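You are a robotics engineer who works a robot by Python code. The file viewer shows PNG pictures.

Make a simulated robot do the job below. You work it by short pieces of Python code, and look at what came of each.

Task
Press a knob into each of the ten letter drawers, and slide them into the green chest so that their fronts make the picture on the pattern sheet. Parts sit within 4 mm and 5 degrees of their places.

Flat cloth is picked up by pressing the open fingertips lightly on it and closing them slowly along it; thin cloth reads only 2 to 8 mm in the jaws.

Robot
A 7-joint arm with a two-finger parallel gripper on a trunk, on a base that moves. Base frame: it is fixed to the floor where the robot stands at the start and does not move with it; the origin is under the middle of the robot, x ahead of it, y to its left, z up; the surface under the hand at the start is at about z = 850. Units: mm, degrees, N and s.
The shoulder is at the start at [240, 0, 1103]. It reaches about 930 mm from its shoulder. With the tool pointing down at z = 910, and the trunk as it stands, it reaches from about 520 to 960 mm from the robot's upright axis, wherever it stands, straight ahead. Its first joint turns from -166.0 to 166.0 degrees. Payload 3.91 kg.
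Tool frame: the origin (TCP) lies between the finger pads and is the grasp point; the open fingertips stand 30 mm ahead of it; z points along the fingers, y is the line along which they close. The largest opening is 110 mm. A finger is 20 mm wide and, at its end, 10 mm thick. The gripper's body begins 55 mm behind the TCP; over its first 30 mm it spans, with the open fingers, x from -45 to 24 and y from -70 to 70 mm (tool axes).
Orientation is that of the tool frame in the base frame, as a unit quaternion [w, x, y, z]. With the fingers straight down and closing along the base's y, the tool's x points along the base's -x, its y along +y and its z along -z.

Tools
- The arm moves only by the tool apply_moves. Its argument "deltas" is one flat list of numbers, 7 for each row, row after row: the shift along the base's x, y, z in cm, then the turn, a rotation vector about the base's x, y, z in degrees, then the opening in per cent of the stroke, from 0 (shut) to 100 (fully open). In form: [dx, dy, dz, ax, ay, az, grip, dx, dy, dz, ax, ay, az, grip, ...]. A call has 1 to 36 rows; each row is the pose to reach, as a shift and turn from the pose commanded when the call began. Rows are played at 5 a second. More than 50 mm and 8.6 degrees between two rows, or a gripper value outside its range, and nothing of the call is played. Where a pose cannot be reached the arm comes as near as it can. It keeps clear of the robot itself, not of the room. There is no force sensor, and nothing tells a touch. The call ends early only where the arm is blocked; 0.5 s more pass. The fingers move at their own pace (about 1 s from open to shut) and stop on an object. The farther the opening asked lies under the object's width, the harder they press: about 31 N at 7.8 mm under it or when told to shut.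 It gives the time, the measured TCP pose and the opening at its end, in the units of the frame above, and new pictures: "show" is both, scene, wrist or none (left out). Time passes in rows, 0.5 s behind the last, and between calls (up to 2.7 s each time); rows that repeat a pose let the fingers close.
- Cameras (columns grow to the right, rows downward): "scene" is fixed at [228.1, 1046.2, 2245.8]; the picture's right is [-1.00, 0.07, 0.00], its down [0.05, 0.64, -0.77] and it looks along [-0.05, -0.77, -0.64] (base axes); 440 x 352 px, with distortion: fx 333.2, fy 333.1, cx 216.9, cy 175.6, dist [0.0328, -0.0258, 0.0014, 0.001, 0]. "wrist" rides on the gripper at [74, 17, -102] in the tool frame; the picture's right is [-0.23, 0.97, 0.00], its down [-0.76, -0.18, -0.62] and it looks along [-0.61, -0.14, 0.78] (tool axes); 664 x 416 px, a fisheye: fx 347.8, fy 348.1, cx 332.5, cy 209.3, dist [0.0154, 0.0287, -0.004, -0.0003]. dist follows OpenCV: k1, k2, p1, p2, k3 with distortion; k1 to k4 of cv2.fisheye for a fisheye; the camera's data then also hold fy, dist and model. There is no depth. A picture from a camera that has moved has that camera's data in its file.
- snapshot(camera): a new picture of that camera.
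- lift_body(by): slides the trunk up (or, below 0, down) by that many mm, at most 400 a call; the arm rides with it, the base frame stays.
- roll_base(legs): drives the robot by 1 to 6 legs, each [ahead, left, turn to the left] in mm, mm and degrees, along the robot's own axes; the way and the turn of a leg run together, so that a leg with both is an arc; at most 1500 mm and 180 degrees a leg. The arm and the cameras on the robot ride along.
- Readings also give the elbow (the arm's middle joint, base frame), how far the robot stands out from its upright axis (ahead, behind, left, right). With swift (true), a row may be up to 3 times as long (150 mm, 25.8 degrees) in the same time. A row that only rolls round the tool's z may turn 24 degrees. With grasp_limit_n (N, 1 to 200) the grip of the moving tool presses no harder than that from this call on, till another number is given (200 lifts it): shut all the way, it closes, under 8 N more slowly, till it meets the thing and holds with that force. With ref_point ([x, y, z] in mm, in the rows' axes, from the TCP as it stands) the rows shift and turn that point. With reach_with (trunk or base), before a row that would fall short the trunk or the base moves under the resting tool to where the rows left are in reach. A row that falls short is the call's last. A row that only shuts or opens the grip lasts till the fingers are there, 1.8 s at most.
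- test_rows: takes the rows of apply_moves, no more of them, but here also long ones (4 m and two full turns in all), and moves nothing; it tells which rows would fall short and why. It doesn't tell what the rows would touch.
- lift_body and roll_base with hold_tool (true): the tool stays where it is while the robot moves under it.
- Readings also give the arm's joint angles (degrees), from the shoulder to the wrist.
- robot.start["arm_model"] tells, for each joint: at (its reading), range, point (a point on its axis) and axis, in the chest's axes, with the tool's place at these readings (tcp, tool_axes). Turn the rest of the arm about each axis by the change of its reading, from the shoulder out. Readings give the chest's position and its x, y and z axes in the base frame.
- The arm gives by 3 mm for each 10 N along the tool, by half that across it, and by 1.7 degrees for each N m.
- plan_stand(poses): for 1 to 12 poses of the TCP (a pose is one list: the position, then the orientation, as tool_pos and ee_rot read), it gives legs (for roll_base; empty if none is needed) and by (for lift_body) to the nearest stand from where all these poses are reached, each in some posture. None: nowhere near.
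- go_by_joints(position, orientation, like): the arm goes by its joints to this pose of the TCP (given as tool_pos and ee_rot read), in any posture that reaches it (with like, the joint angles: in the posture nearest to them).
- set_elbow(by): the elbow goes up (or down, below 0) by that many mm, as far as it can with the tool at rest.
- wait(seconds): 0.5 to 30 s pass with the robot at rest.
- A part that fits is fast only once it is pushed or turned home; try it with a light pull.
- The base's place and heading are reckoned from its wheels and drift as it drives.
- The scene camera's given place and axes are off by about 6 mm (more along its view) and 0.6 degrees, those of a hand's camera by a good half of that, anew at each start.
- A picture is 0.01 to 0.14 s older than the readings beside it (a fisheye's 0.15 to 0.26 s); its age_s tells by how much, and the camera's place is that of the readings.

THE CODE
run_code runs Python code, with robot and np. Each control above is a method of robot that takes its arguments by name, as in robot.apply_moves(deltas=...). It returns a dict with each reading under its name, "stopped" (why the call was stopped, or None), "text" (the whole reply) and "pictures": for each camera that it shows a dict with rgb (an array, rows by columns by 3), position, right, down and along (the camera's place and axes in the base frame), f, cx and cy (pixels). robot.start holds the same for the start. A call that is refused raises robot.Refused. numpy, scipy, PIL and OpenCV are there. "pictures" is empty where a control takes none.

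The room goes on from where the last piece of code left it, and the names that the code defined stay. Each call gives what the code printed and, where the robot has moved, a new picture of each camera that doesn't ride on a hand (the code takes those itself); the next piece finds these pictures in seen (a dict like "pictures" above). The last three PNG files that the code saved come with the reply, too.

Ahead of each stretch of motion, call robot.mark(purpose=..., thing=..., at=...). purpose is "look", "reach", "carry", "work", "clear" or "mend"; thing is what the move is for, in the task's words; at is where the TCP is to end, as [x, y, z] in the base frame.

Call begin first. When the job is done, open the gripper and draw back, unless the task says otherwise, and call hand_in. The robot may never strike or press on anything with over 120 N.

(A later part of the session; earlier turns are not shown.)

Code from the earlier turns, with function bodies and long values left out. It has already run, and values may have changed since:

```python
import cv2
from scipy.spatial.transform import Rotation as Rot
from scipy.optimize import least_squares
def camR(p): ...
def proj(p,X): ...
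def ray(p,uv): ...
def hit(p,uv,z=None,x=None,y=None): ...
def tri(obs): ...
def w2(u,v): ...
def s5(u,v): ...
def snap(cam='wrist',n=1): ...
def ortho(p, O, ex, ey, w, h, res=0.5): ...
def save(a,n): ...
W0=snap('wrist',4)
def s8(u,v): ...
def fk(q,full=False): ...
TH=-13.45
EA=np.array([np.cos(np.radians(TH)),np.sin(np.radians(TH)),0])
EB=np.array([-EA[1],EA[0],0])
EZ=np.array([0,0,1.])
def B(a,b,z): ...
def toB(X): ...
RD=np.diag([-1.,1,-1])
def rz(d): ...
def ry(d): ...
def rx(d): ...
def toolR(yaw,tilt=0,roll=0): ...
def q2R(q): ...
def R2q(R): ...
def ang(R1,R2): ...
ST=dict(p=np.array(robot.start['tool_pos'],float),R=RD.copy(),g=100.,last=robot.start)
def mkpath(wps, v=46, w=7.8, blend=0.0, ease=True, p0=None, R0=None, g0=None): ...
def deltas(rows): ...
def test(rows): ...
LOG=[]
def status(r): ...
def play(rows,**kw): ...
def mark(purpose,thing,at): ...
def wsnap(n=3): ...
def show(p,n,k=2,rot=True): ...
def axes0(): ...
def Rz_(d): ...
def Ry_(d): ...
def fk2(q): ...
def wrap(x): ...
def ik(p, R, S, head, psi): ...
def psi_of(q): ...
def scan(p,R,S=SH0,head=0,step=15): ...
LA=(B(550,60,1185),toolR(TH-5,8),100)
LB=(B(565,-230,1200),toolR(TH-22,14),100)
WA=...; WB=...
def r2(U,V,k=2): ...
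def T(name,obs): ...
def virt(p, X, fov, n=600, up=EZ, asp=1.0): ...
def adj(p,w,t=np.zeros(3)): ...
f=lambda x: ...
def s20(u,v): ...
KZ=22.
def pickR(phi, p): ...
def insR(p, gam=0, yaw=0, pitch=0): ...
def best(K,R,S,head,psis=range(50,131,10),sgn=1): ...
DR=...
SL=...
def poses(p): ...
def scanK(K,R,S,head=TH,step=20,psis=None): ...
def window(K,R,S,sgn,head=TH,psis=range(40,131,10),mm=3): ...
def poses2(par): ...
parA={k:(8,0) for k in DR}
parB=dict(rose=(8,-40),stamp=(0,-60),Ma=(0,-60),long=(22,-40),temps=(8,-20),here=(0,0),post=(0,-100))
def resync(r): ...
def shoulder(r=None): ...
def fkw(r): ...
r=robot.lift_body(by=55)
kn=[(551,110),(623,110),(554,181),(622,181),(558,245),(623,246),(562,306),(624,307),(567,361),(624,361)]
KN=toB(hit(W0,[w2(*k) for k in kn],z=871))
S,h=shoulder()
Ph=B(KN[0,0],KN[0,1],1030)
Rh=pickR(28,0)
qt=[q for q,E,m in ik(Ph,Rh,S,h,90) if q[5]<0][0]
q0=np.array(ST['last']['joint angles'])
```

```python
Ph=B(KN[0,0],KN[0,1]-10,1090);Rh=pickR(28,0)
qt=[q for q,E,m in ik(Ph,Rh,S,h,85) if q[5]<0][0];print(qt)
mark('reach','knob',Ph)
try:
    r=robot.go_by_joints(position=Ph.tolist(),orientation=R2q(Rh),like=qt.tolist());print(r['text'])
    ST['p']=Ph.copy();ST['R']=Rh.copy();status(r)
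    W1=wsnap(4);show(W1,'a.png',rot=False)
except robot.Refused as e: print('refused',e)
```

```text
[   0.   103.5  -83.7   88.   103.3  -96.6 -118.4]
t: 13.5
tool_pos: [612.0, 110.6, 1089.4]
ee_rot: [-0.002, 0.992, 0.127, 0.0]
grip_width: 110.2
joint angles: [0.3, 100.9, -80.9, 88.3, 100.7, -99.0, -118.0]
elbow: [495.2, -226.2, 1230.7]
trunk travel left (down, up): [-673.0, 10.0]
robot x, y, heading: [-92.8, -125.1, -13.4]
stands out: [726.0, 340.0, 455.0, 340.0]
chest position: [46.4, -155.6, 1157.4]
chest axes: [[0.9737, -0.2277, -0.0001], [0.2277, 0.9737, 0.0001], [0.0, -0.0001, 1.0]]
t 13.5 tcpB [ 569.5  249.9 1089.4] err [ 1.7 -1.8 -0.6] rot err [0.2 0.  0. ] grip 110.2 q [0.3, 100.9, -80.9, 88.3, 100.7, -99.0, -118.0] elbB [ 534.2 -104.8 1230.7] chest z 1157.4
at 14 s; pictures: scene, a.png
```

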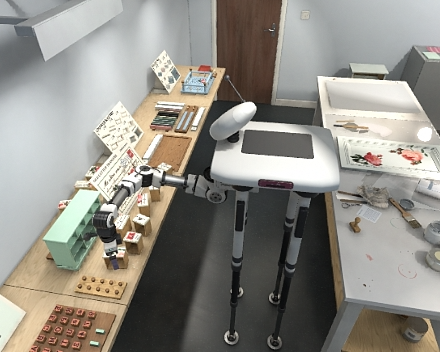

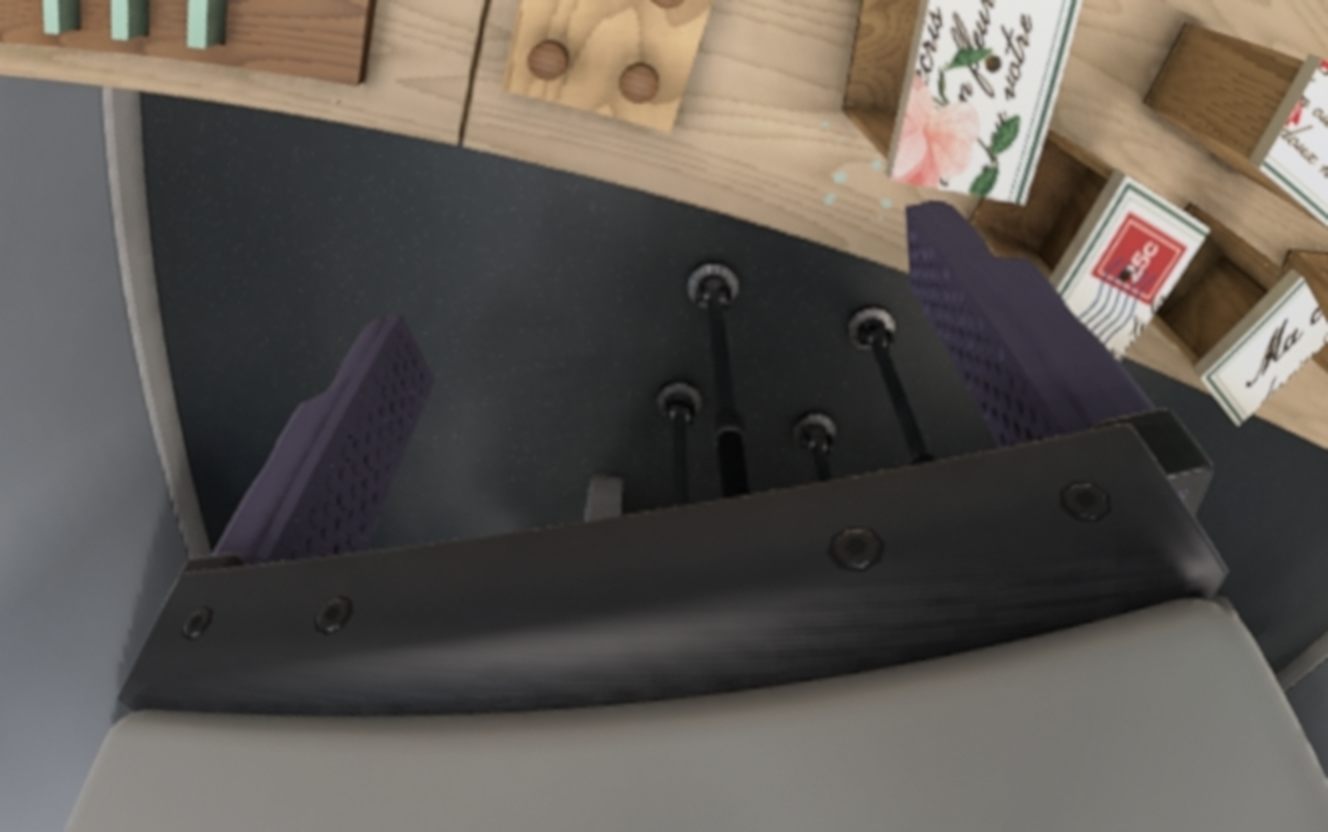

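```python
RC0=np.mean([p['R'].T@camR(p) for p in (W0,WA,WB,W1)],0);u_,_,v_=np.linalg.svd(RC0);RC0=u_@v_
TC0=np.array([74.,17,-102])
PICS={}
def reg(name,p,r,stand,cmd=None):
    # pose prior: mean of reading, camera data, and (free air) command
    Rr=q2R(r['ee_rot']);Rc=camR(p)@RC0.T
    Rs=[Rr,Rc];ps=[np.array(r['tool_pos']),p['position']-Rc@TC0]
    p['raw']=dict(read=ps[0],cam=ps[1],fk=fkw(r)[0],cmd=None if cmd is None else cmd[0].copy(),Rr=Rr,Rc=Rc,Rf=fkw(r)[1],Rcmd=None if cmd is None else cmd[1].copy())
    if cmd is not None: Rs+=[cmd[1]]*2;ps+=[cmd[0]]*2
    p['p0']=np.mean(ps,0);p['R0']=Rot.from_matrix(np.array(Rs)).mean().as_matrix();p['stand']=stand;p['name']=name;p['d']=np.zeros(6);p['grip']=r['grip_width']
    PICS[name]=p;return p
off=np.array([1.0,1.4,0.8])
reg('W0',W0,robot.start,0,(np.array(robot.start['tool_pos'])+off,RD))
reg('WA',WA,LOG[0],0,(LA[0]+off,LA[1]));reg('WB',WB,LOG[1],0,(LB[0]+off,LB[1]));reg('W1',W1,ST['last'],1,(Ph,Rh))
for n,p in PICS.items():
    w=p['raw'];print(n,w['read']-w['cmd'],w['cam']-w['cmd'],w['fk']-w['cmd'],[np.degrees(Rot.from_matrix(w[k]@w['Rcmd'].T).as_rotvec()).round(2).tolist() for k in('Rr','Rc','Rf')])
CAL=dict(he=np.zeros(6),st={0:np.zeros(3),1:np.zeros(3)})
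def rv(w): return Rot.from_rotvec(np.radians(w)).as_matrix()
def toolpose(p,d=None,st=None):
    d=p['d'] if d is None else d;st=CAL['st'][p['stand']] if st is None else st
    H=Rz_(st[2]);c=B(700,0,0)
    return H@(p['p0']+d[:3]-c)+c+np.array([st[0],st[1],0]),H@rv(d[3:])@p['R0']
def cam(p,he=None,d=None,st=None):
    he=CAL['he'] if he is None else he
    P,R=toolpose(p,d,st);Rc=R@rv(he[3:])@RC0
    return dict(position=P+R@(TC0+he[:3]),right=Rc[:,0],down=Rc[:,1],along=Rc[:,2],f=p['f'],fy=p['fy'],cx=p['cx'],cy=p['cy'],dist=p['dist'],model='fisheye',rgb=p['rgb'])
def camT(p,he=None):
    he=CAL['he'] if he is None else he;Rc=rv(he[3:])@RC0
    return dict(position=TC0+he[:3],right=Rc[:,0],down=Rc[:,1],along=Rc[:,2],f=p['f'],fy=p['fy'],cx=p['cx'],cy=p['cy'],dist=p['dist'],model='fisheye',rgb=p['rgb'])
ims=[ortho(cam(p),B(740,220,947),-EB,-EA,400,230,0.6) for p in (W0,WA,W1)]
save(np.vstack([np.hstack(ims[:2]),np.hstack([ims[2],(ims[1]//2+ims[2]//2)])]),'a.png')
print(toB(hit(cam(W1),[w2(639,82),w2(548,59)],z=871)))
```

```text
W0 [-1.  -1.4 -0.8] [-0.4  0.8 -2. ] [ 0.1 -0.  -0.4] [[0.0, 0.11, 0.0], [-0.06, -0.05, -0.03], [0.02, 0.02, 0.04]]
WA [1.9 0.9 0.3] [ 0.6  1.1 -0.9] [0.7 0.8 0.5] [[0.13, -0.04, 0.01], [0.11, -0.02, 0.06], [0.26, -0.07, 0.03]]
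WB [-1.   0.1 -0.1] [-1.1  1.3 -0.8] [-0.9  0.9  0.3] [[0.13, 0.1, 0.27], [0.21, 0.13, 0.21], [0.2, 0.16, 0.23]]
W1 [ 1.2 -2.2 -0.6] [-0.3 -0.5 -0.4] [ 0.2 -1.9  0.4] [[0.23, 0.03, 0.04], [0.21, -0.07, 0.08], [0.24, -0.12, 0.02]]
[[578.9 266.4 871. ]
 [580.1 308.8 871. ]]
at 14 s; pictures: a.png
```

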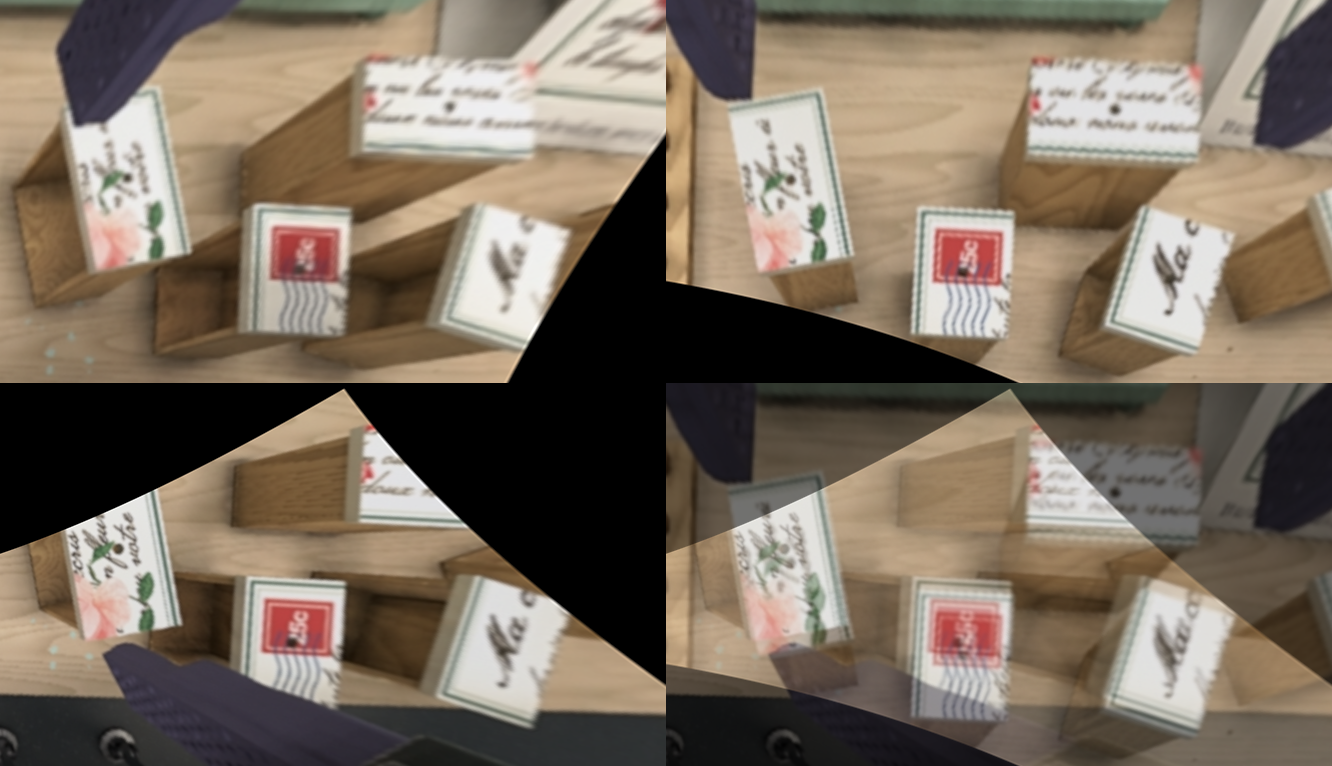

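```python
def setprior(p,free=True):
    w=p['raw'];Rc=w['Rc'];p['R0']=Rot.from_matrix(np.array([w['Rr'],w['Rc'],w['Rf']])).mean().as_matrix()
    cp=p['position']-p['R0']@TC0
    ps=[w['read'],cp,w['fk']];wt=[1,1,1]
    if free and w['cmd'] is not None: ps.append(w['cmd']);wt.append(.5)
    p['p0']=np.average(ps,0,wt)
for p in PICS.values(): setprior(p)
from scipy.sparse import lil_matrix
PTS={};OBS={}   # PTS[name]=dict(X,plane); OBS[(pt,pic)]=(uv,sigma)
PL={'front':947.,'knob':871.,'table':850.}
def gray(a): return a.astype(np.float32)
def inimg(c,X,m=4):
    uv=proj(c,X);return bool(np.all((uv[:,0]>m)&(uv[:,0]<664-m)&(uv[:,1]>m)&(uv[:,1]<416-m)))
def pxsize(c,X,e1,e2):
    J=np.c_[proj(c,X+e1)[0]-proj(c,X)[0],proj(c,X+e2)[0]-proj(c,X)[0]];return J
def patch(c,X,e1,e2,half,res): return ortho(c,X-e1*half-e2*half,e1,e2,2*half+res*1.001,2*half+res*1.001,res).astype(np.float32)
def gblur(im,C):
    w,v=np.linalg.eigh(C);w=np.maximum(w,0.05);C=v@np.diag(w)@v.T
    n=int(np.ceil(3*np.sqrt(w.max())));g=np.mgrid[-n:n+1,-n:n+1][::-1].reshape(2,-1).T
    k=np.exp(-.5*np.sum((g@np.linalg.inv(C))*g,1)).reshape(2*n+1,-1);return cv2.filter2D(im,-1,k/k.sum())
def match(c0,c1,X,e1=EA,e2=EB,half=9,sr=14,res=0.4,X1=None):
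    X1=X if X1 is None else X1
    cs=[X+a*half*e1+b*half*e2 for a in(-1,1) for b in(-1,1)]
    if not inimg(c0,cs,1): return None
    def cov(c,X):
        Ji=np.linalg.inv(pxsize(c,X,e1,e2));return Ji@Ji.T*(0.8/res)**2
    if not inimg(c1,[X1],6): return None
    C0,C1=cov(c0,X),cov(c1,X1)
    pad=5
    a=gblur(patch(c0,X,e1,e2,half+pad*res,res),C1-C0)[pad:-pad,pad:-pad];b=gblur(patch(c1,X1,e1,e2,half+sr,res),C0-C1)
    m=cv2.matchTemplate(b,a,cv2.TM_CCOEFF_NORMED);_,mx,_,(i,j)=cv2.minMaxLoc(m)
    if min(i,j)<2 or max(i,j)>m.shape[0]-3: return None
    z=m[j-1:j+2,i-1:i+2];g=np.array([z[1,2]-z[1,0],z[2,1]-z[0,1]])/2
    Hh=np.array([[z[1,2]-2*z[1,1]+z[1,0],(z[2,2]+z[0,0]-z[0,2]-z[2,0])/4],[0,z[2,1]-2*z[1,1]+z[0,1]]]);Hh[1,0]=Hh[0,1]
    ev=np.linalg.eigvalsh(-Hh)
    if ev[0]<=0 or ev[0]/ev[1]<0.08: return None
    d=(np.array([i,j])-np.linalg.solve(Hh,g)-(np.array(m.shape[::-1])-1)/2)*res
    Y=X1+d[0]*e1+d[1]*e2
    if not inimg(c1,[Y+a*half*e1+b*half*e2 for a in(-1,1) for b in(-1,1)],0): return None
    return proj(c1,Y)[0],mx,d
def addpt(name,X,plane,ref):
    PTS[name]=dict(X=np.array(X,float),plane=plane,ref=ref,live=True);OBS[(name,ref)]=(proj(cam(PICS[ref]),X)[0],0.3)
def track(pic,sr=12,thr=0.85,names=None,half=9):
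    c1=cam(PICS[pic]);n=0;ds=[]
    for k,v in PTS.items():
        if not v['live'] or v['ref'] in (pic,None) or v['plane'] not in('front','table','tray'): continue
        if names and not k.startswith(names): continue
        c0=cam(PICS[v['ref']]);X0=hit(c0,OBS[(k,v['ref'])][0],z=v['X'][2])[0]
        r=match(c0,c1,X0,sr=sr,half=v.get('half',half),X1=v['X'])
        if r and r[1]>thr: OBS[(k,pic)]=(r[0],0.3);n+=1;ds.append(r[2])
    print(pic,'matched',n,np.median(ds,0) if ds else '')
def BA(verbose=True,fixhe=False,only=None):
    cnt={}
    for (k,n) in OBS: cnt[k]=cnt.get(k,0)+1
    pts=[k for k in PTS if cnt.get(k,0)>=2];pics=[n for n in PICS if any(k in pts and m==n for k,m in OBS)]
    sts=[s for s in CAL['st'] if s!=1];pls=list(PL)
    o1=6;o2=o1+3*len(sts);o3=o2+len(pls);o4=o3+6*len(pics);N=o4+3*len(pts);ip={k:i for i,k in enumerate(pts)}
    x0=np.r_[CAL['he'],np.concatenate([CAL['st'][s] for s in sts]),[PL[k] for k in pls],np.concatenate([PICS[n]['d'] for n in pics]),np.concatenate([PTS[k]['X'] for k in pts])]
    G={n:[(ip[k],OBS[(k,m)]) for k,m in OBS if m==n and k in ip] for n in pics}
    G={n:(np.array([a for a,_ in g]),np.array([b[0] for _,b in g]),np.array([b[1] for _,b in g])) for n,g in G.items()}
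    pli=[(ip[k],pls.index(PTS[k]['plane'])) for k in pts if PTS[k]['plane'] in pls];pa=np.array([a for a,_ in pli]);pb=np.array([b for _,b in pli])
    def res(x,parts=False):
        X=x[o4:].reshape(-1,3);out=[]
        for i,n in enumerate(pics):
            s=PICS[n]['stand'];st=np.zeros(3) if s==1 else x[o1+3*sts.index(s):][:3]
            c=cam(PICS[n],x[:6],x[o3+6*i:o3+6*i+6],st);idx,uv,sg=G[n];out.append(((proj(c,X[idx])-uv)/sg[:,None]).ravel())
        if parts: return out
        e=np.concatenate(out);e=np.sign(e)*np.sqrt(2*4*(np.sqrt(1+e*e/4)-1))
        return np.r_[e,x[:3]/3,x[3:6]/0.35,(x[o1:o2].reshape(-1,3)/[6,6,.5]).ravel(),(x[o3:o4].reshape(-1,6)/[.5,.5,.5,.06,.06,.06]).ravel(),(X[pa,2]-x[o2+pb])/0.15,(x[o2:o3]-x0[o2:o3])/30]
    x=x0.copy()
    for it in range(8):
        r0=res(x);J=np.zeros((len(r0),N))
        for j in range(o4):
            dx=x.copy();dx[j]+=1e-3;J[:,j]=(res(dx)-r0)/1e-3
        rowpt=np.r_[np.concatenate([np.repeat(G[n][0],2) for n in pics]),-np.ones(o2+o4-o3,int),pa,-np.ones(o3-o2,int)]
        for j in range(3):
            dx=x.copy();dx[o4+j::3]+=1e-3;dr=(res(dx)-r0)/1e-3;rr=np.where(rowpt>=0)[0];J[rr,o4+3*rowpt[rr]+j]=dr[rr]
        A=J.T@J+1e-6*np.eye(N);st_=np.linalg.solve(A,-J.T@r0);x+=st_
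        if np.abs(st_[:o4]).max()<0.01: break
    sd=np.sqrt(np.diag(np.linalg.inv(A)))
    CAL['he']=x[:6]
    for i,s in enumerate(sts): CAL['st'][s]=x[o1+3*i:o1+3*i+3]
    for i,k in enumerate(pls): PL[k]=x[o2+i]
    for i,n in enumerate(pics): PICS[n]['d']=x[o3+6*i:o3+6*i+6]
    for k,i in ip.items(): PTS[k]['X']=x[o4+3*i:o4+3*i+3]
    if verbose:
        print('he',x[:6].round(2).tolist(),'sd',sd[:6].round(2).tolist());print('stands',{s:CAL['st'][s].round(2).tolist() for s in sts},'planes',{k:(round(PL[k],2),round(sd[o2+i],2)) for i,k in enumerate(pls)})
        for n,e in list(zip(pics,res(x,True)))[-(verbose if verbose>1 else 99):]: print(' ',n,len(e)//2,'rms %.2f max %.1f'%(np.sqrt(np.mean(e**2)),np.abs(e).max()),PICS[n]['d'].round(2).tolist())
WID={'rose':102,'long':102,'temps':102,'stamp':76,'Ma':76,'here':76,'post':76}
def dirB(az): return np.cos(np.radians(az))*EA+np.sin(np.radians(az))*EB
DR['stamp']=(578,41,89);DR['Ma']=(573,-78,69);DR['temps']=(612,-227,20);DR['here']=(587,-352,199)
for k,(a,b,u) in DR.items():
    ref='WB' if k in('here','post') else 'WA';U=dirB(u);Rr=dirB(u-90)
    for i,s_ in enumerate((-36,-18,0,18,36) if WID[k]>90 else (-24,-8,8,24)):
        for j,t_ in enumerate((-15,0,15)): addpt('%s_%d%d'%(k,i,j),B(a,b,947)+Rr*s_+U*t_,'front',ref)
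for n in PICS: track(n)
BA()
```

```text
W0 matched 42 [ 1.4 -2. ]
WA matched 11 [-2.8 -2.4]
WB matched 11 [2.6 4. ]
W1 matched 29 [7.7 1.9]
he [-1.95, 2.53, 1.97, 0.34, -0.25, -0.09] sd [1.9, 1.91, 2.88, 0.06, 0.1, 0.15]
stands {0: [3.69, 0.9, -0.19]} planes {'front': (np.float64(950.14), np.float64(3.14)), 'knob': (np.float64(871.0), np.float64(29.99)), 'table': (np.float64(850.0), np.float64(29.99))}
  W0 42 rms 1.78 max 15.6 [-0.39, -0.25, -0.18, 0.0, 0.03, -0.07]
  WA 64 rms 0.45 max 2.4 [0.79, 0.65, -0.05, -0.04, -0.04, 0.1]
  WB 22 rms 0.25 max 1.1 [-0.38, -0.39, -0.12, 0.01, 0.01, -0.03]
  W1 29 rms 1.58 max 4.1 [-0.02, -0.0, 0.36, -0.0, 0.0, 0.0]
at 14 s; pictures: none, as the robot has not moved
```

```python
def prune(th=3.0):
    bad=[]
    cs={n:cam(p) for n,p in PICS.items()};cnt={}
    for (k,n) in OBS: cnt[k]=cnt.get(k,0)+1
    for (k,n),(uv,sg) in OBS.items():
        if cnt[k]>1 and PTS[k]['ref']!=n and np.linalg.norm(proj(cs[n],PTS[k]['X'])[0]-uv)/sg>th: bad.append((k,n))
    for b in bad: del OBS[b]
    return bad
def refresh():
    cnt={}
    for (k,n) in OBS: cnt[k]=cnt.get(k,0)+1
    for k,v in PTS.items():
        if cnt.get(k,0)==1 and v['ref']: v['X']=hit(cam(PICS[v['ref']]),OBS[(k,v['ref'])][0],z=PL.get(v['plane'],v['X'][2]))[0]
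refresh()
for k in list(OBS):
    if PTS[k[0]]['ref']!=k[1]: del OBS[k]
for n in PICS: track(n,sr=4,thr=.9)
BA();print(prune());BA();refresh()
for n in ('W0','WA','W1'): print(n,toB(hit(cam(PICS[n]),{'W0':[w2(*kn[0]),w2(*kn[1]),w2(*kn[4])],'WA':[r2(330,740)],'W1':[w2(639,82),w2(548,59)]}[n],z=874)))
a=virt(cam(W1),B(574,285,870),80,660,up=EA)['rgb'];b=virt(cam(W1),B(600,120,948),160,660,up=EA)['rgb'];save(np.hstack([a,b]),'a.png')
```

```text
W0 matched 40 [0. 0.]
WA matched 11 [0. 0.]
WB matched 11 [0. 0.]
W1 matched 28 [0.3 0.3]
he [-2.34, 2.47, 1.82, 0.33, -0.16, -0.09] sd [1.9, 1.9, 2.88, 0.06, 0.1, 0.15]
stands {0: [4.19, 1.06, -0.37]} planes {'front': (np.float64(950.24), np.float64(3.13)), 'knob': (np.float64(871.0), np.float64(29.99)), 'table': (np.float64(850.0), np.float64(29.99))}
  W0 40 rms 0.27 max 0.9 [-0.36, -0.26, -0.16, 0.01, 0.02, -0.09]
  WA 62 rms 0.32 max 2.4 [0.75, 0.62, 0.03, -0.04, -0.04, 0.11]
  WB 22 rms 0.24 max 1.1 [-0.36, -0.36, -0.13, 0.01, 0.01, -0.02]
  W1 28 rms 0.24 max 0.6 [-0.03, -0.01, 0.26, 0.01, -0.0, 0.0]
[]
he [-2.34, 2.47, 1.82, 0.33, -0.16, -0.09] sd [1.9, 1.9, 2.88, 0.06, 0.1, 0.15]
stands {0: [4.19, 1.06, -0.37]} planes {'front': (np.float64(950.24), np.float64(3.13)), 'knob': (np.float64(871.0), np.float64(29.99)), 'table': (np.float64(850.0), np.float64(29.99))}
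  W0 40 rms 0.27 max 0.9 [-0.36, -0.26, -0.16, 0.01, 0.02, -0.09]
  WA 62 rms 0.32 max 2.4 [0.75, 0.62, 0.03, -0.04, -0.04, 0.11]
  WB 22 rms 0.24 max 1.1 [-0.36, -0.36, -0.13, 0.01, 0.01, -0.02]
  W1 28 rms 0.24 max 0.6 [-0.03, -0.01, 0.26, 0.01, -0.0, 0.0]
W0 [[575.3 265.  874. ]
 [576.6 307.4 874. ]
 [664.  263.1 874. ]]
WA [[666.4 262.  874. ]]
W1 [[577.4 264.2 874. ]
 [578.5 306.  874. ]]
at 14 s; pictures: a.png
```

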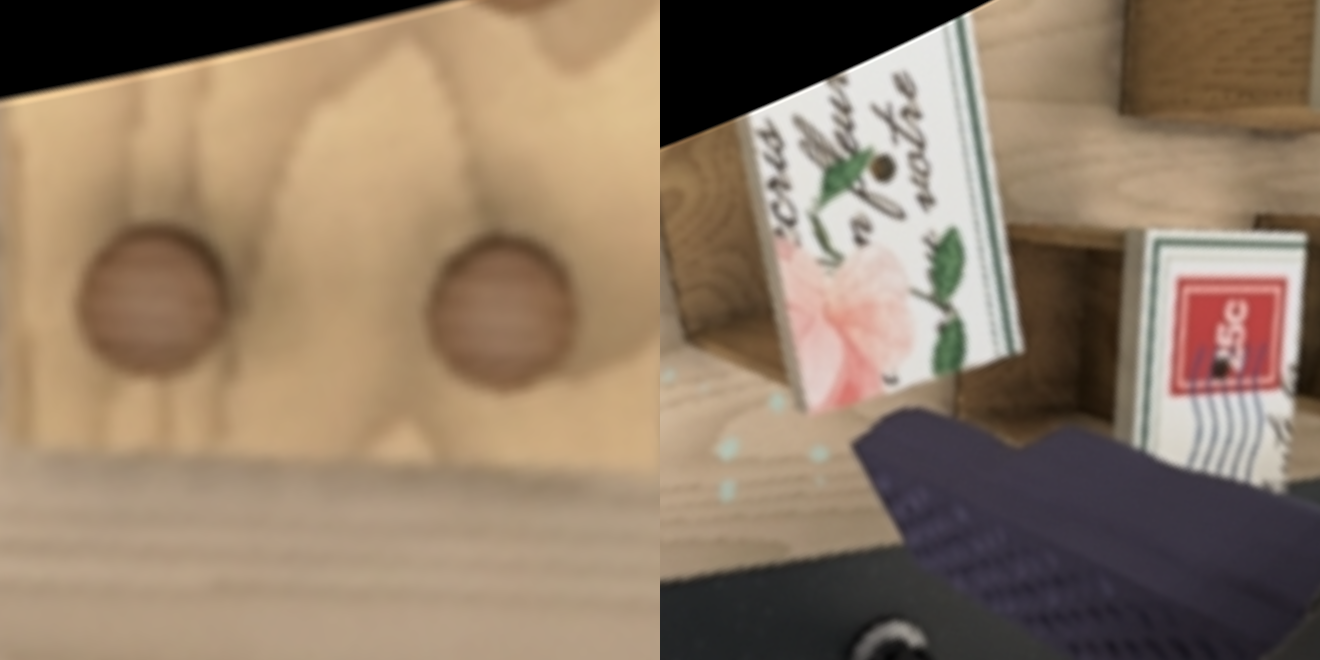

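```python
def wpic(name,stand=None,n=3,free=True):
    p=snap('wrist',n);reg(name,p,ST['last'],STAND if stand is None else stand,(ST['p'],ST['R']));setprior(p,free);return p
STAND=1
def G(mm): return mm/110*100
P=B(577,264,945)
mark('reach','knob',B(577,264,895))
play(mkpath([(P,Rh,G(38))]))
p=wpic('K1a');show(p,'a.png',rot=False)
save(np.hstack([virt(cam(p),B(577,264,870),50,660)['rgb'],virt(cam(p),B(578,306,870),50,660)['rgb']]),'b.png')
```

```text
t 14.9 tcpB [577.  265.6 944.8] err [-0.   1.6 -0.2] rot err [-0.   0.1  0.2] grip 38.0 q [-1.3, 87.7, -90.1, 88.0, 87.8, -89.9, -118.6] elbB [ 539.8  -93.6 1153.1] chest z 1167.7
at 15 s; pictures: scene, a.png, b.png
```

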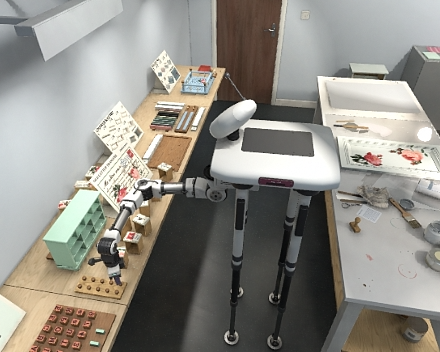

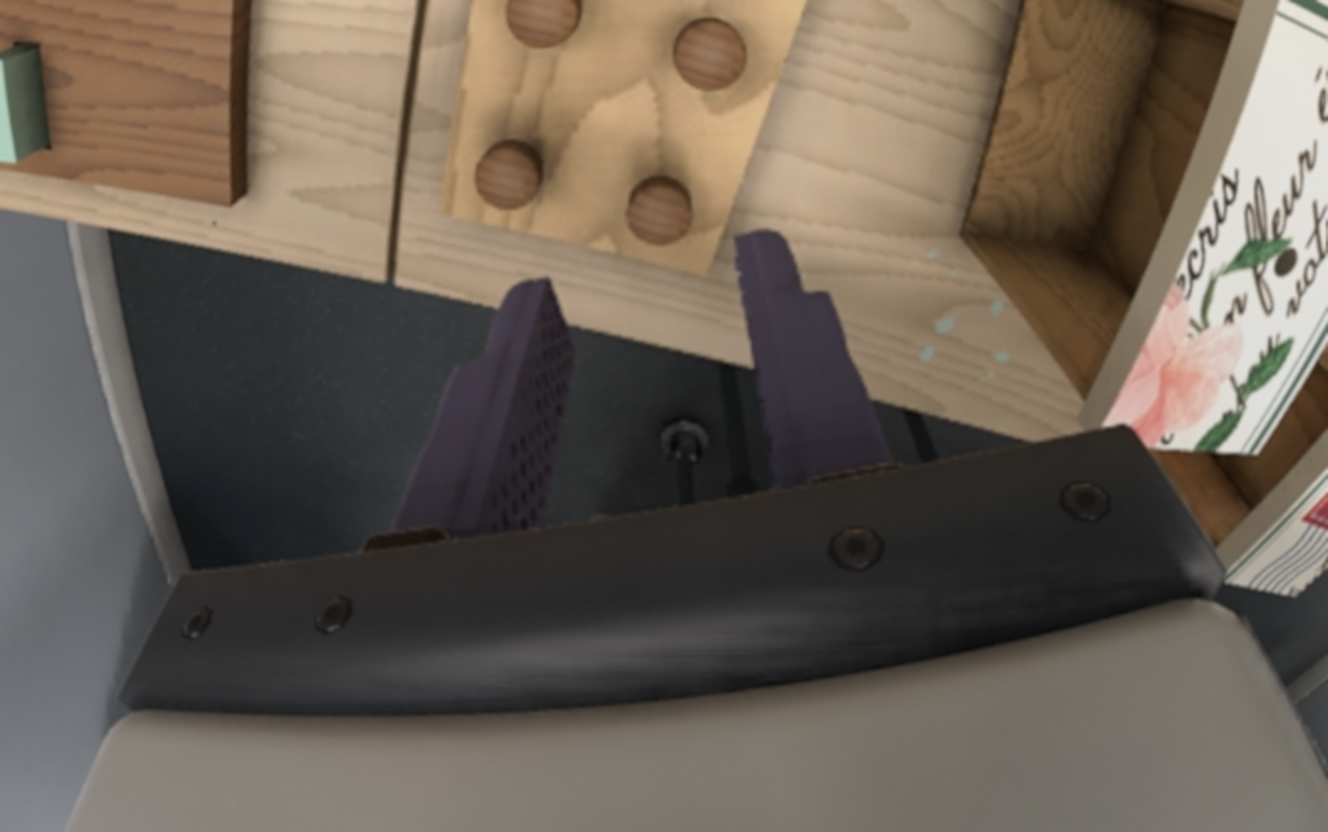

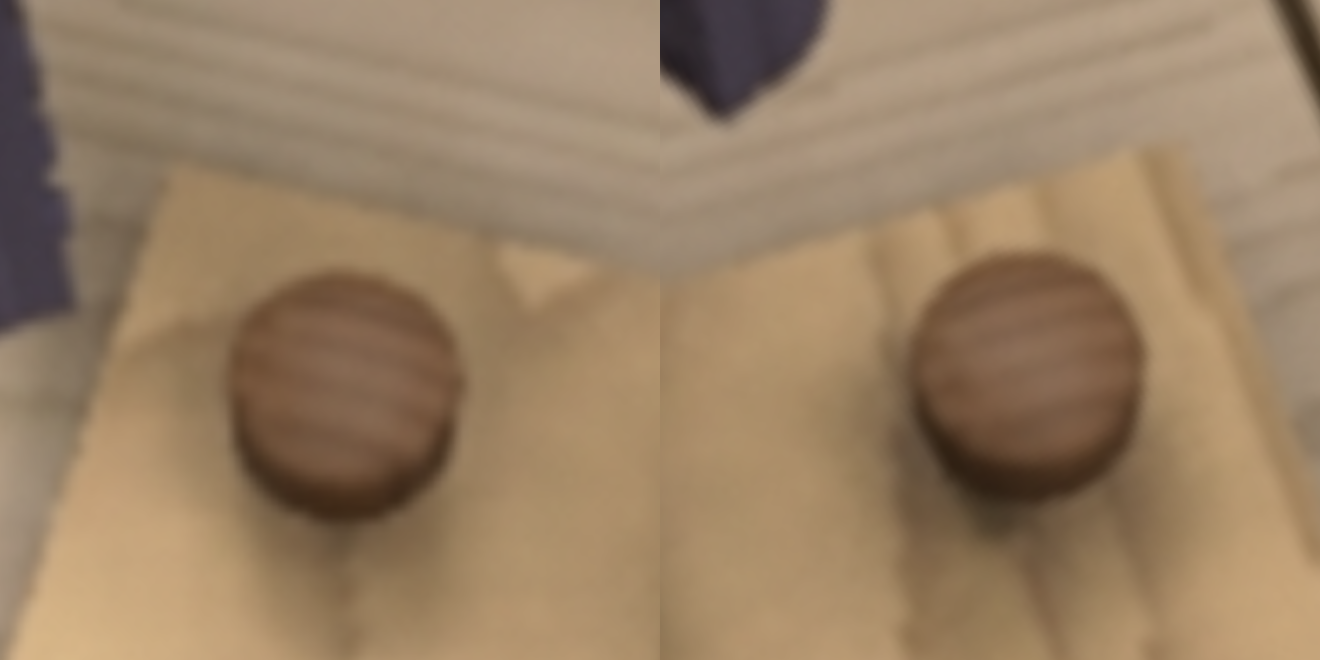

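```python
from scipy.ndimage import map_coordinates,gaussian_filter1d
def blob_edge(c,X,r0=9,r1=None,up=EZ,n=240,fov=36,sign=1):
    v=virt(c,X,fov,n,up=up);im=v['rgb'].astype(np.float32)[...,1];k=n/fov
    an=np.linspace(0,2*np.pi,72,endpoint=False);rr=np.arange((r0-3.5)*k,(r0+4.5)*k,.5)
    pr=map_coordinates(im,[n/2+np.outer(np.sin(an),rr),n/2+np.outer(np.cos(an),rr)],order=1)
    g=sign*gaussian_filter1d(pr,4,axis=1,order=1);j=g.argmax(1);R_=rr[j]
    pts=np.c_[n/2+R_*np.cos(an),n/2+R_*np.sin(an)]
    return v,pts,g.max(1),k
def knobobs(c,X):
    X=np.array(X,float)
    for it in range(3):
        v,pts,st_,k=blob_edge(c,X)
        def f(x):
            d=(pts-x[:2])/k;dy=np.sign(d[:,1])*np.maximum(np.abs(d[:,1])-0,0)
            return (np.hypot(d[:,0],d[:,1]*x[2]/x[3])-x[2])
        o=least_squares(f,[120,120,9,9.3],loss='soft_l1',f_scale=.15)
        d=ray(v,o.x[:2])[0];X=v['position']+d*np.linalg.norm(X-v['position'])
    return proj(c,X)[0],o.x[2:],np.median(np.abs(o.fun)),v,pts
KB=toB(hit(cam(W0),[w2(*k) for k in kn],z=874));PL['knob']=874.
for i in range(10):
    nm='knob%d'%i;PTS[nm]=dict(X=B(*KB[i]),plane='knob',ref=None,live=True)
    for n in ('W0','W1','K1a'):
        c=cam(PICS[n]);X=PTS[nm]['X']
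        if inimg(c,[X],16):
            uv,r_,e,v,pts=knobobs(c,X);print(nm,n,r_.round(2).tolist(),round(e,2),toB(hit(c,uv,z=874))[0])
            if e<0.25: OBS[(nm,n)]=(uv,0.3)
# table and tray texture
PL['tray']=860.
c=cam(PICS['K1a'])
for i,uv in enumerate([(944,326),(998,307),(1002,356),(927,354),(933,253)]): addpt('spot%d'%i,hit(c,w2(*uv),z=850)[0],'table','K1a');PTS['spot%d'%i]['half']=7
for i,uv in enumerate([(625,100),(600,110),(590,240)]): addpt('tray%d'%i,hit(c,w2(*uv),z=860)[0],'tray','K1a');PTS['tray%d'%i]['half']=7
for n in PICS: track(n,sr=5,thr=.85,names=None if n=='K1a' else('spot','tray'))
BA();print(prune());BA();refresh()
for i in range(10): print(toB(PTS['knob%d'%i]['X']))
```

```text
knob0 W0 [9.05, 9.51] 0.14 [575.9 265.2 874. ]
knob0 W1 [9.09, 9.47] 0.1 [577.1 264.2 874. ]
knob0 K1a [9.65, 8.69] 1.16 [570.9 266.5 874. ]
knob1 W0 [9.53, 9.54] 0.2 [576.9 307.1 874. ]
knob1 W1 [9.16, 9.5] 0.15 [578.1 305.9 874. ]
knob1 K1a [7.66, 10.46] 0.85 [573.3 305.9 874. ]
knob2 W0 [9.23, 9.51] 0.15 [620.8 264.2 874. ]
knob2 K1a [8.82, 9.07] 0.04 [626.4 265.9 874. ]
knob3 W0 [9.27, 9.49] 0.19 [621.9 306.1 874. ]
knob3 K1a [6.32, 8.8] 0.77 [621.8 305.1 874. ]
knob4 W0 [9.23, 9.87] 0.22 [665.8 263.2 874. ]
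knob5 W0 [8.96, 9.68] 0.18 [666.6 304.9 874. ]
knob6 W0 [9.3, 10.15] 0.22 [710.4 262.1 874. ]
knob7 W0 [9.06, 10.02] 0.34 [711.4 303.7 874. ]
knob8 W0 [9.1, 10.44] 0.32 [754.8 261.1 874. ]
knob9 W0 [8.98, 10.39] 0.29 [755.9 302.5 874. ]
W0 matched 0 
WA matched 0 
WB matched 0 
W1 matched 0 
K1a matched 0 
he [-3.07, 2.56, 2.18, 0.3, -0.08, -0.11] sd [1.87, 1.9, 2.86, 0.06, 0.09, 0.15]
stands {0: [4.63, 0.84, -0.35]} planes {'front': (np.float64(949.29), np.float64(3.1)), 'knob': (np.float64(868.09), np.float64(3.26)), 'table': (np.float64(850.0), np.float64(29.99)), 'tray': (np.float64(860.0), np.float64(29.99))}
  W0 43 rms 0.43 max 2.3 [-0.34, -0.14, -0.03, 0.01, 0.01, -0.09]
  WA 62 rms 0.33 max 2.4 [0.74, 0.59, -0.04, -0.05, -0.03, 0.11]
  WB 22 rms 0.23 max 1.1 [-0.37, -0.45, -0.28, 0.01, 0.01, -0.02]
  W1 30 rms 0.28 max 0.8 [1.1, 0.43, 0.15, 0.0, -0.05, 0.01]
  K1a 1 rms 0.55 max 0.8 [-1.13, -0.44, 0.2, -0.01, 0.02, -0.01]
[]
he [-3.07, 2.56, 2.25, 0.3, -0.08, -0.11] sd [1.87, 1.9, 2.86, 0.06, 0.09, 0.15]
stands {0: [4.61, 0.84, -0.35]} planes {'front': (np.float64(949.22), np.float64(3.1)), 'knob': (np.float64(868.02), np.float64(3.26)), 'table': (np.float64(850.0), np.float64(29.99)), 'tray': (np.float64(860.0), np.float64(29.99))}
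  W0 43 rms 0.43 max 2.3 [-0.34, -0.14, -0.03, 0.01, 0.01, -0.09]
  WA 62 rms 0.33 max 2.4 [0.74, 0.59, -0.05, -0.05, -0.03, 0.11]
  WB 22 rms 0.23 max 1.1 [-0.37, -0.45, -0.28, 0.01, 0.01, -0.02]
  W1 30 rms 0.28 max 0.8 [1.1, 0.43, 0.15, 0.0, -0.05, 0.01]
  K1a 1 rms 0.55 max 0.7 [-1.13, -0.44, 0.2, -0.01, 0.02, -0.01]
[577.3 264.6 868. ]
[578.4 307.  868. ]
[624.2 264.1 868. ]
[621.4 305.6 874. ]
[664.  263.1 874. ]
[665.5 304.9 874. ]
[709.3 262.1 874. ]
[710.5 304.1 874. ]
[754.1 261.9 874. ]
[754.3 302.6 874. ]
at 15 s; pictures: none, as the robot has not moved
```

```python
for k in list(OBS):
    if k[0].startswith('knob'): del OBS[k]
BA(False);refresh()
c0,c1,c2,cA=[cam(PICS[n]) for n in('W0','W1','K1a','WA')]
T('spot',[(c1,w2(839,177)),(c2,w2(944,326))]);T('spot',[(c0,w2(384,79)),(c1,w2(839,177)),(c2,w2(944,326))])
T('spot',[(c0,w2(381,59)),(c1,w2(830,199)),(c2,w2(927,354))])
T('tray c',[(c0,w2(521,72)),(c1,w2(669,132)),(c2,w2(708,274))])
T('knob0',[(c0,w2(551,110)),(c1,w2(639,82)),(c2,w2(659,210))]);T('knob0',[(c1,w2(639,82)),(c2,w2(659,210))])
T('knob1',[(c0,w2(623,110)),(c1,w2(548,59)),(c2,w2(509,175))])
T('knob2',[(c0,w2(554,181)),(cA,r2(333,808)),(c2,w2(710,53))])
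T('rose hole',[(c0,w2(341,269)),(cA,r2(476,692)),(c1,w2(992,64)),(c2,w2(1286,262))])
T('rose foot',[(c1,w2(845,108)),(c2,w2(962,234))])
print(PICS['K1a']['raw'],PICS['K1a']['p0'])
```

```text
spot [548.5 144.6 824.1] [[1.0, -0.7], [-1.5, 1.0]]
spot [553.2 149.8 836.2] [[0.5, -0.9], [0.5, -2.4], [0.6, 2.7]]
spot [539.6 149.6 835.4] [[0.6, -1.1], [0.5, -2.4], [0.9, 2.7]]
tray c [554.6 243.7 850.4] [[-0.3, -0.7], [0.6, -2.6], [-1.1, 2.7]]
knob0 [577.2 264.2 864.1] [[0.7, -0.4], [0.4, -1.8], [0.9, 2.8]]
knob0 [572.3 263.9 847.9] [[0.2, -0.0], [-0.3, 0.1]]
knob1 [578.3 307.1 865.5] [[0.2, -0.3], [0.3, -1.5], [0.1, 2.1]]
knob2 [623.3 264.4 868.9] [[1.2, 0.8], [-1.0, 0.5], [-0.6, 3.2]]
rose hole [640.6 148.3 944.8] [[1.1, -0.1], [-1.3, -0.2], [-0.6, -3.2], [1.3, 6.2]]
rose foot [586.2 156.1 824.6] [[0.6, -0.6], [-1.0, 0.9]]
{'read': array([622.9, 124.1, 944.8]), 'cam': array([622.8, 124.3, 944.8]), 'fk': array([624.2, 124.6, 945.6]), 'cmd': array([622.6, 122.6, 945. ]), 'Rr': array([[ 1. ,  0.3, -0. ],
       [ 0.3, -1. , -0. ],
       [-0. , -0. , -1. ]]), 'Rc': array([[ 1. ,  0.3, -0. ],
       [ 0.3, -1. ,  0. ],
       [-0. , -0. , -1. ]]), 'Rf': array([[ 1. ,  0.3, -0. ],
       [ 0.3, -1. , -0. ],
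       [-0. ,  0. , -1. ]]), 'Rcmd': array([[ 1. ,  0.3,  0. ],
       [ 0.3, -1. ,  0. ],
       [ 0. ,  0. , -1. ]])} [623.2 124.  945. ]
at 15 s; pictures: none, as the robot has not moved
```

```python
r=robot.snapshot(camera='wrist');q=r['pictures']['wrist'];print({k:v for k,v in r.items() if k!='pictures'},q['age_s'],q['position'],PICS['K1a']['position'],PICS['K1a']['age_s'])
a=PICS['K1a']['rgb'][:130,200:420,1].astype(np.float32);b=q['rgb'][:130,200:420,1].astype(np.float32)
print(cv2.phaseCorrelate(a,b),np.abs(a-b).mean())
```

```text
{'stopped': None, 'text': 'taken', 'taken': ''} 0.249 [ 699.1  126.4 1046.5] [ 699.1  126.4 1046.5] 0.249
((0.5003174957574714, 0.5078227664962469), 0.9982566593625418) 0.9674126
at 15 s; pictures: none, as the robot has not moved
```

```python
def wpic(name,n=3,free=True,w=0.5):
    if w: ST['last']=robot.wait(seconds=w)
    p=snap('wrist',n);reg(name,p,ST['last'],STAND,(ST['p'],ST['R']));setprior(p,free);return p
old=PICS.pop('K1a')
for k in list(PTS):
    if PTS[k]['ref']=='K1a': del PTS[k]
for k in list(OBS):
    if k[0] not in PTS or k[1]=='K1a': del OBS[k]
p=wpic('K1a');status(ST['last']);print(p['raw']['read'],p['raw']['cam'],p['raw']['fk'],p['raw']['cmd'])
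a=old['rgb'][:128,200:456,1].astype(np.float32);b=p['rgb'][:128,200:456,1].astype(np.float32)
print(cv2.phaseCorrelate(a,b),np.abs(a-b).mean());show(p,'a.png',rot=False)
```

```text
t 15.4 tcpB [576.9 265.6 945.1] err [-0.1  1.6  0.1] rot err [-0.   0.1  0. ] grip 38.0 q [-1.2, 87.7, -90.1, 88.0, 87.8, -89.8, -118.5] elbB [ 539.8  -93.6 1153.1] chest z 1167.7  
[622.8 124.1 945.1] [622.5 124.3 945.1] [624.7 124.1 945.6] [622.6 122.6 945. ]
((-0.8741572311049026, -0.1230444681062437), 0.2544582447735593) 17.436554
at 15 s; pictures: scene, a.png
```

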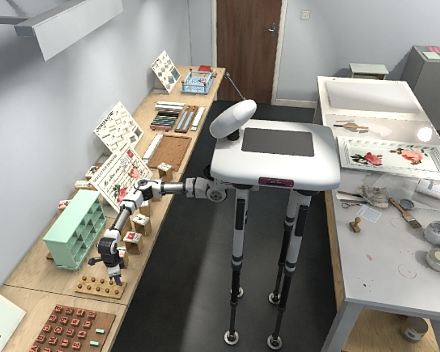

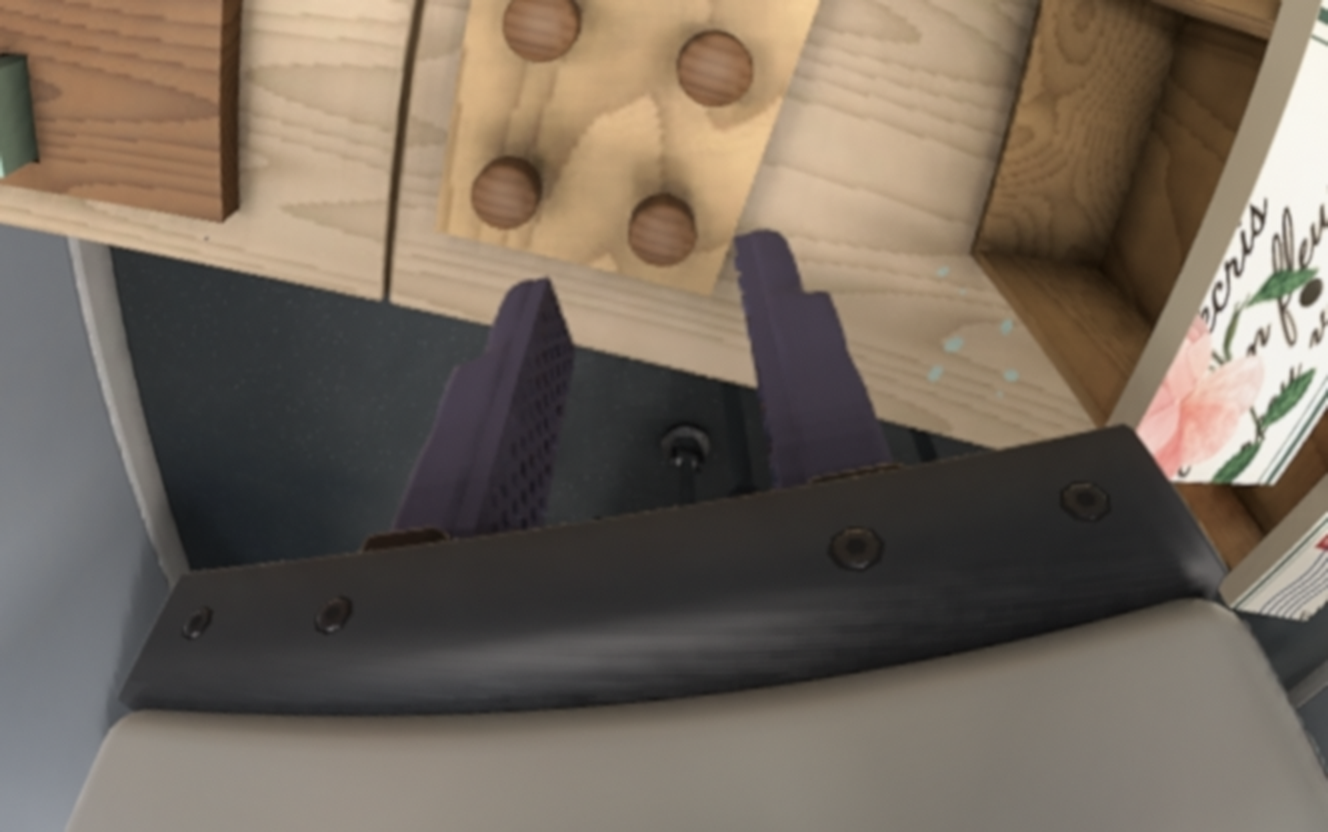

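```python
import inspect
SG0=np.array([.4,.4,.4,.06,.06,.06])
def BA(verbose=True):
    cnt={}
    for (k,n) in OBS: cnt[k]=cnt.get(k,0)+1
    pts=[k for k in PTS if cnt.get(k,0)>=2];sp=set(pts);used={m for k,m in OBS if k in sp};pics=[n for n in PICS if n in used]
    sts=[s for s in CAL['st'] if s!=1];pls=list(PL)
    o1=6;o2=o1+3*len(sts);o3=o2+len(pls);o4=o3+6*len(pics);N=o4+3*len(pts);ip={k:i for i,k in enumerate(pts)}
    x0=np.r_[CAL['he'],np.concatenate([CAL['st'][s] for s in sts]),[PL[k] for k in pls],np.concatenate([PICS[n]['d'] for n in pics]),np.concatenate([PTS[k]['X'] for k in pts])]
    G_={n:[] for n in pics}
    for (k,m),v in OBS.items():
        if k in ip: G_[m].append((ip[k],v))
    G_={n:(np.array([a for a,_ in g]),np.array([b[0] for _,b in g]),np.array([b[1] for _,b in g])) for n,g in G_.items()}
    pli=[(ip[k],pls.index(PTS[k]['plane'])) for k in pts if PTS[k]['plane'] in pls];pa=np.array([a for a,_ in pli]);pb=np.array([b for _,b in pli])
    SG=np.concatenate([PICS[n].get('sg',SG0) for n in pics])
    from scipy.sparse import coo_matrix,identity
    from scipy.sparse.linalg import splu
    x=x0.copy()
    for it in range(10):
        rows=[];cols=[];vals=[];rs=[];n0=0;errs=[]
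        def put(r_,c_,v_): rows.append(np.broadcast_to(r_,np.shape(v_)).ravel());cols.append(np.broadcast_to(c_,np.shape(v_)).ravel());vals.append(np.ravel(v_))
        for i,n in enumerate(pics):
            s=PICS[n]['stand'];idx,uv,sg=G_[n];X=x[o4:].reshape(-1,3)[idx]
            ci=np.r_[0:6,o3+6*i:o3+6*i+6]
            if s!=1: ci=np.r_[ci,o1+3*sts.index(s)+np.arange(3)]
            def f(y,X=X): return ((proj(cam(PICS[n],y[:6],y[6:12],y[12:] if s!=1 else np.zeros(3)),X)-uv)/sg[:,None]).ravel()
            y=x[ci];e=f(y);errs.append(e);w=(1+e*e/4)**-.25;rr=n0+np.arange(len(e))
            for j in range(len(y)):
                y2=y.copy();y2[j]+=1e-3;put(rr,ci[j],w*(f(y2)-e)/1e-3)
            for j in range(3): put(rr,np.repeat(o4+3*idx+j,2),w*(f(y,X+np.eye(3)[j]*1e-3)-e)/1e-3)
            rs.append(w*e);n0+=len(e)
        sgs=np.r_[[2.5]*3,[.35]*3,np.tile([8,8,.6],len(sts)),[30]*len(pls),SG];mu=np.zeros(o4);mu[o2:o3]=x0[o2:o3]
        put(n0+np.arange(o4),np.arange(o4),1/sgs);rs.append((x[:o4]-mu)/sgs);n0+=o4
        rr=n0+np.arange(len(pa));put(rr,o4+3*pa+2,np.ones(len(pa))/.15);put(rr,o2+pb,-np.ones(len(pa))/.15);rs.append((x[o4+3*pa+2]-x[o2+pb])/.15);n0+=len(pa)
        J=coo_matrix((np.concatenate(vals),(np.concatenate(rows),np.concatenate(cols))),shape=(n0,N)).tocsc()
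        lu=splu((J.T@J+1e-6*identity(N)).tocsc());st_=lu.solve(-(J.T@np.concatenate(rs)));x+=st_
        if np.abs(st_[:o4]).max()<0.02: break
    E_=np.zeros((N,o3));E_[:o3]=np.eye(o3);sd=np.sqrt(np.diag(lu.solve(E_)[:o3]))
    CAL['he']=x[:6]
    for i,s in enumerate(sts): CAL['st'][s]=x[o1+3*i:o1+3*i+3]
    for i,k in enumerate(pls): PL[k]=float(x[o2+i])
    for i,n in enumerate(pics): PICS[n]['d']=x[o3+6*i:o3+6*i+6]
    for k,i in ip.items(): PTS[k]['X']=x[o4+3*i:o4+3*i+3]
    if verbose:
        print('he',x[:6].round(2).tolist(),'sd',sd[:6].round(2).tolist());print('stands',{s:CAL['st'][s].round(2).tolist() for s in sts},'planes',{k:(round(PL[k],2),round(float(sd[o2+i]),2)) for i,k in enumerate(pls)})
        for n,e in list(zip(pics,errs))[-(verbose if verbose>1 else 99):]: print(' ',n,len(e)//2,'rms %.2f max %.1f'%(np.sqrt(np.mean(e**2)),np.abs(e).max()),PICS[n]['d'].round(2).tolist())
for n in('WA','WB'): PICS[n]['sg']=np.array([6,6,6,1,1,1.])
PICS['W1']['sg']=np.array([2,2,2,.4,.4,.4])
for i in range(10):
    nm='knob%d'%i
    for n in ('W0','W1','K1a'):
        c=cam(PICS[n]);X=B(*KB[i])
        if inimg(c,[X],16):
            uv,r_,e,v,pts=knobobs(c,X)
            if n!='W0':print(nm,n,r_.round(2).tolist(),round(e,2),toB(hit(c,uv,z=874))[0])
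            if e<0.25: OBS[(nm,n)]=(uv,0.3)
c=cam(PICS['K1a'])
for i,uv in enumerate([(953,344),(1007,327),(1011,375),(935,374),(942,272)]): addpt('spot%d'%i,hit(c,w2(*uv),z=850)[0],'table','K1a');PTS['spot%d'%i]['half']=7
for i,uv in enumerate([(640,112),(600,135),(590,245)]): addpt('tray%d'%i,hit(c,w2(*uv),z=860)[0],'tray','K1a');PTS['tray%d'%i]['half']=7
for n in PICS: track(n,sr=5,thr=.85,names=None if n=='K1a' else('spot','tray'))
BA(False);print(prune());BA();refresh()
for i in range(4): print(toB(PTS['knob%d'%i]['X']))
```

```text
knob0 W1 [9.07, 9.47] 0.11 [577.1 264.2 874. ]
knob0 K1a [9.33, 9.92] 0.11 [578.2 264.4 874. ]
knob1 W1 [9.17, 9.5] 0.16 [578.1 305.9 874. ]
knob1 K1a [9.27, 9.95] 0.07 [579.  306.7 874. ]
knob2 K1a [9.27, 9.56] 0.05 [623.3 263.5 874. ]
knob3 K1a [8.89, 9.48] 0.17 [623.7 305.8 874. ]
W0 matched 3 [-1.6  0.2]
WA matched 0 
WB matched 0 
W1 matched 5 [-2.4 -0. ]
K1a matched 5 [ 1.6 -3.4]
[('tray1', 'W1')]
he [-1.39, 0.7, 0.05, 0.35, -0.25, 0.03] sd [2.08, 2.09, 2.45, 0.1, 0.13, 0.31]
stands {0: [8.65, 3.82, -0.08]} planes {'front': (954.92, 2.54), 'knob': (877.48, 2.65), 'table': (851.67, 2.75), 'tray': (865.85, 2.68)}
  W0 47 rms 0.29 max 1.1 [0.01, -0.01, -0.02, -0.01, -0.01, -0.0]
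  WA 62 rms 0.26 max 1.8 [1.73, 2.77, 0.1, -0.18, -0.21, 0.19]
  WB 22 rms 0.22 max 1.0 [1.59, 1.64, 0.88, 0.13, -0.05, 0.11]
  W1 34 rms 0.40 max 2.1 [1.45, -0.64, 2.41, 0.15, -0.2, 0.4]
  K1a 14 rms 0.46 max 1.3 [-0.08, 0.02, -0.08, -0.0, 0.0, -0.01]
[578.6 266.7 877.5]
[579.4 308.5 877.5]
[623.2 265.7 877.5]
[623.8 307.5 877.5]
at 15 s; pictures: none, as the robot has not moved
```

```python
def terr(p): return toolpose(p)[0]-ST['p']
e=terr(PICS['K1a']);print(toB(e))
K=PTS['knob0']['X']
P=np.array([K[0],K[1],900.])-e*[1,1,0]
play(mkpath([(P,Rh,G(38),25)]))
p=wpic('K1b');show(p,'a.png',rot=False)
ct=camT(p)
save(virt(ct,[0,0,22],70,900,up=np.array([0,0,-1.]))['rgb'],'b.png')
uv,r_,e,v,pts=knobobs(cam(p),K);print(uv,proj(cam(p),K),r_,e)
```

```text
[0.3 1.5 0.1]
t 16.5 tcpB [577.9 264.9 898.2] err [-0.4 -0.3 -1.8] rot err [-0.   0.1  0.2] grip 38.0 q [-1.5, 83.7, -92.7, 87.0, 84.0, -87.0, -119.0] elbB [ 537.8  -93.6 1126.9] chest z 1167.7  
[330.3 160.1] [[330.2 162.2]] [ 9.1 10.3] 0.20506284919362994
at 17 s; pictures: scene, a.png, b.png
```

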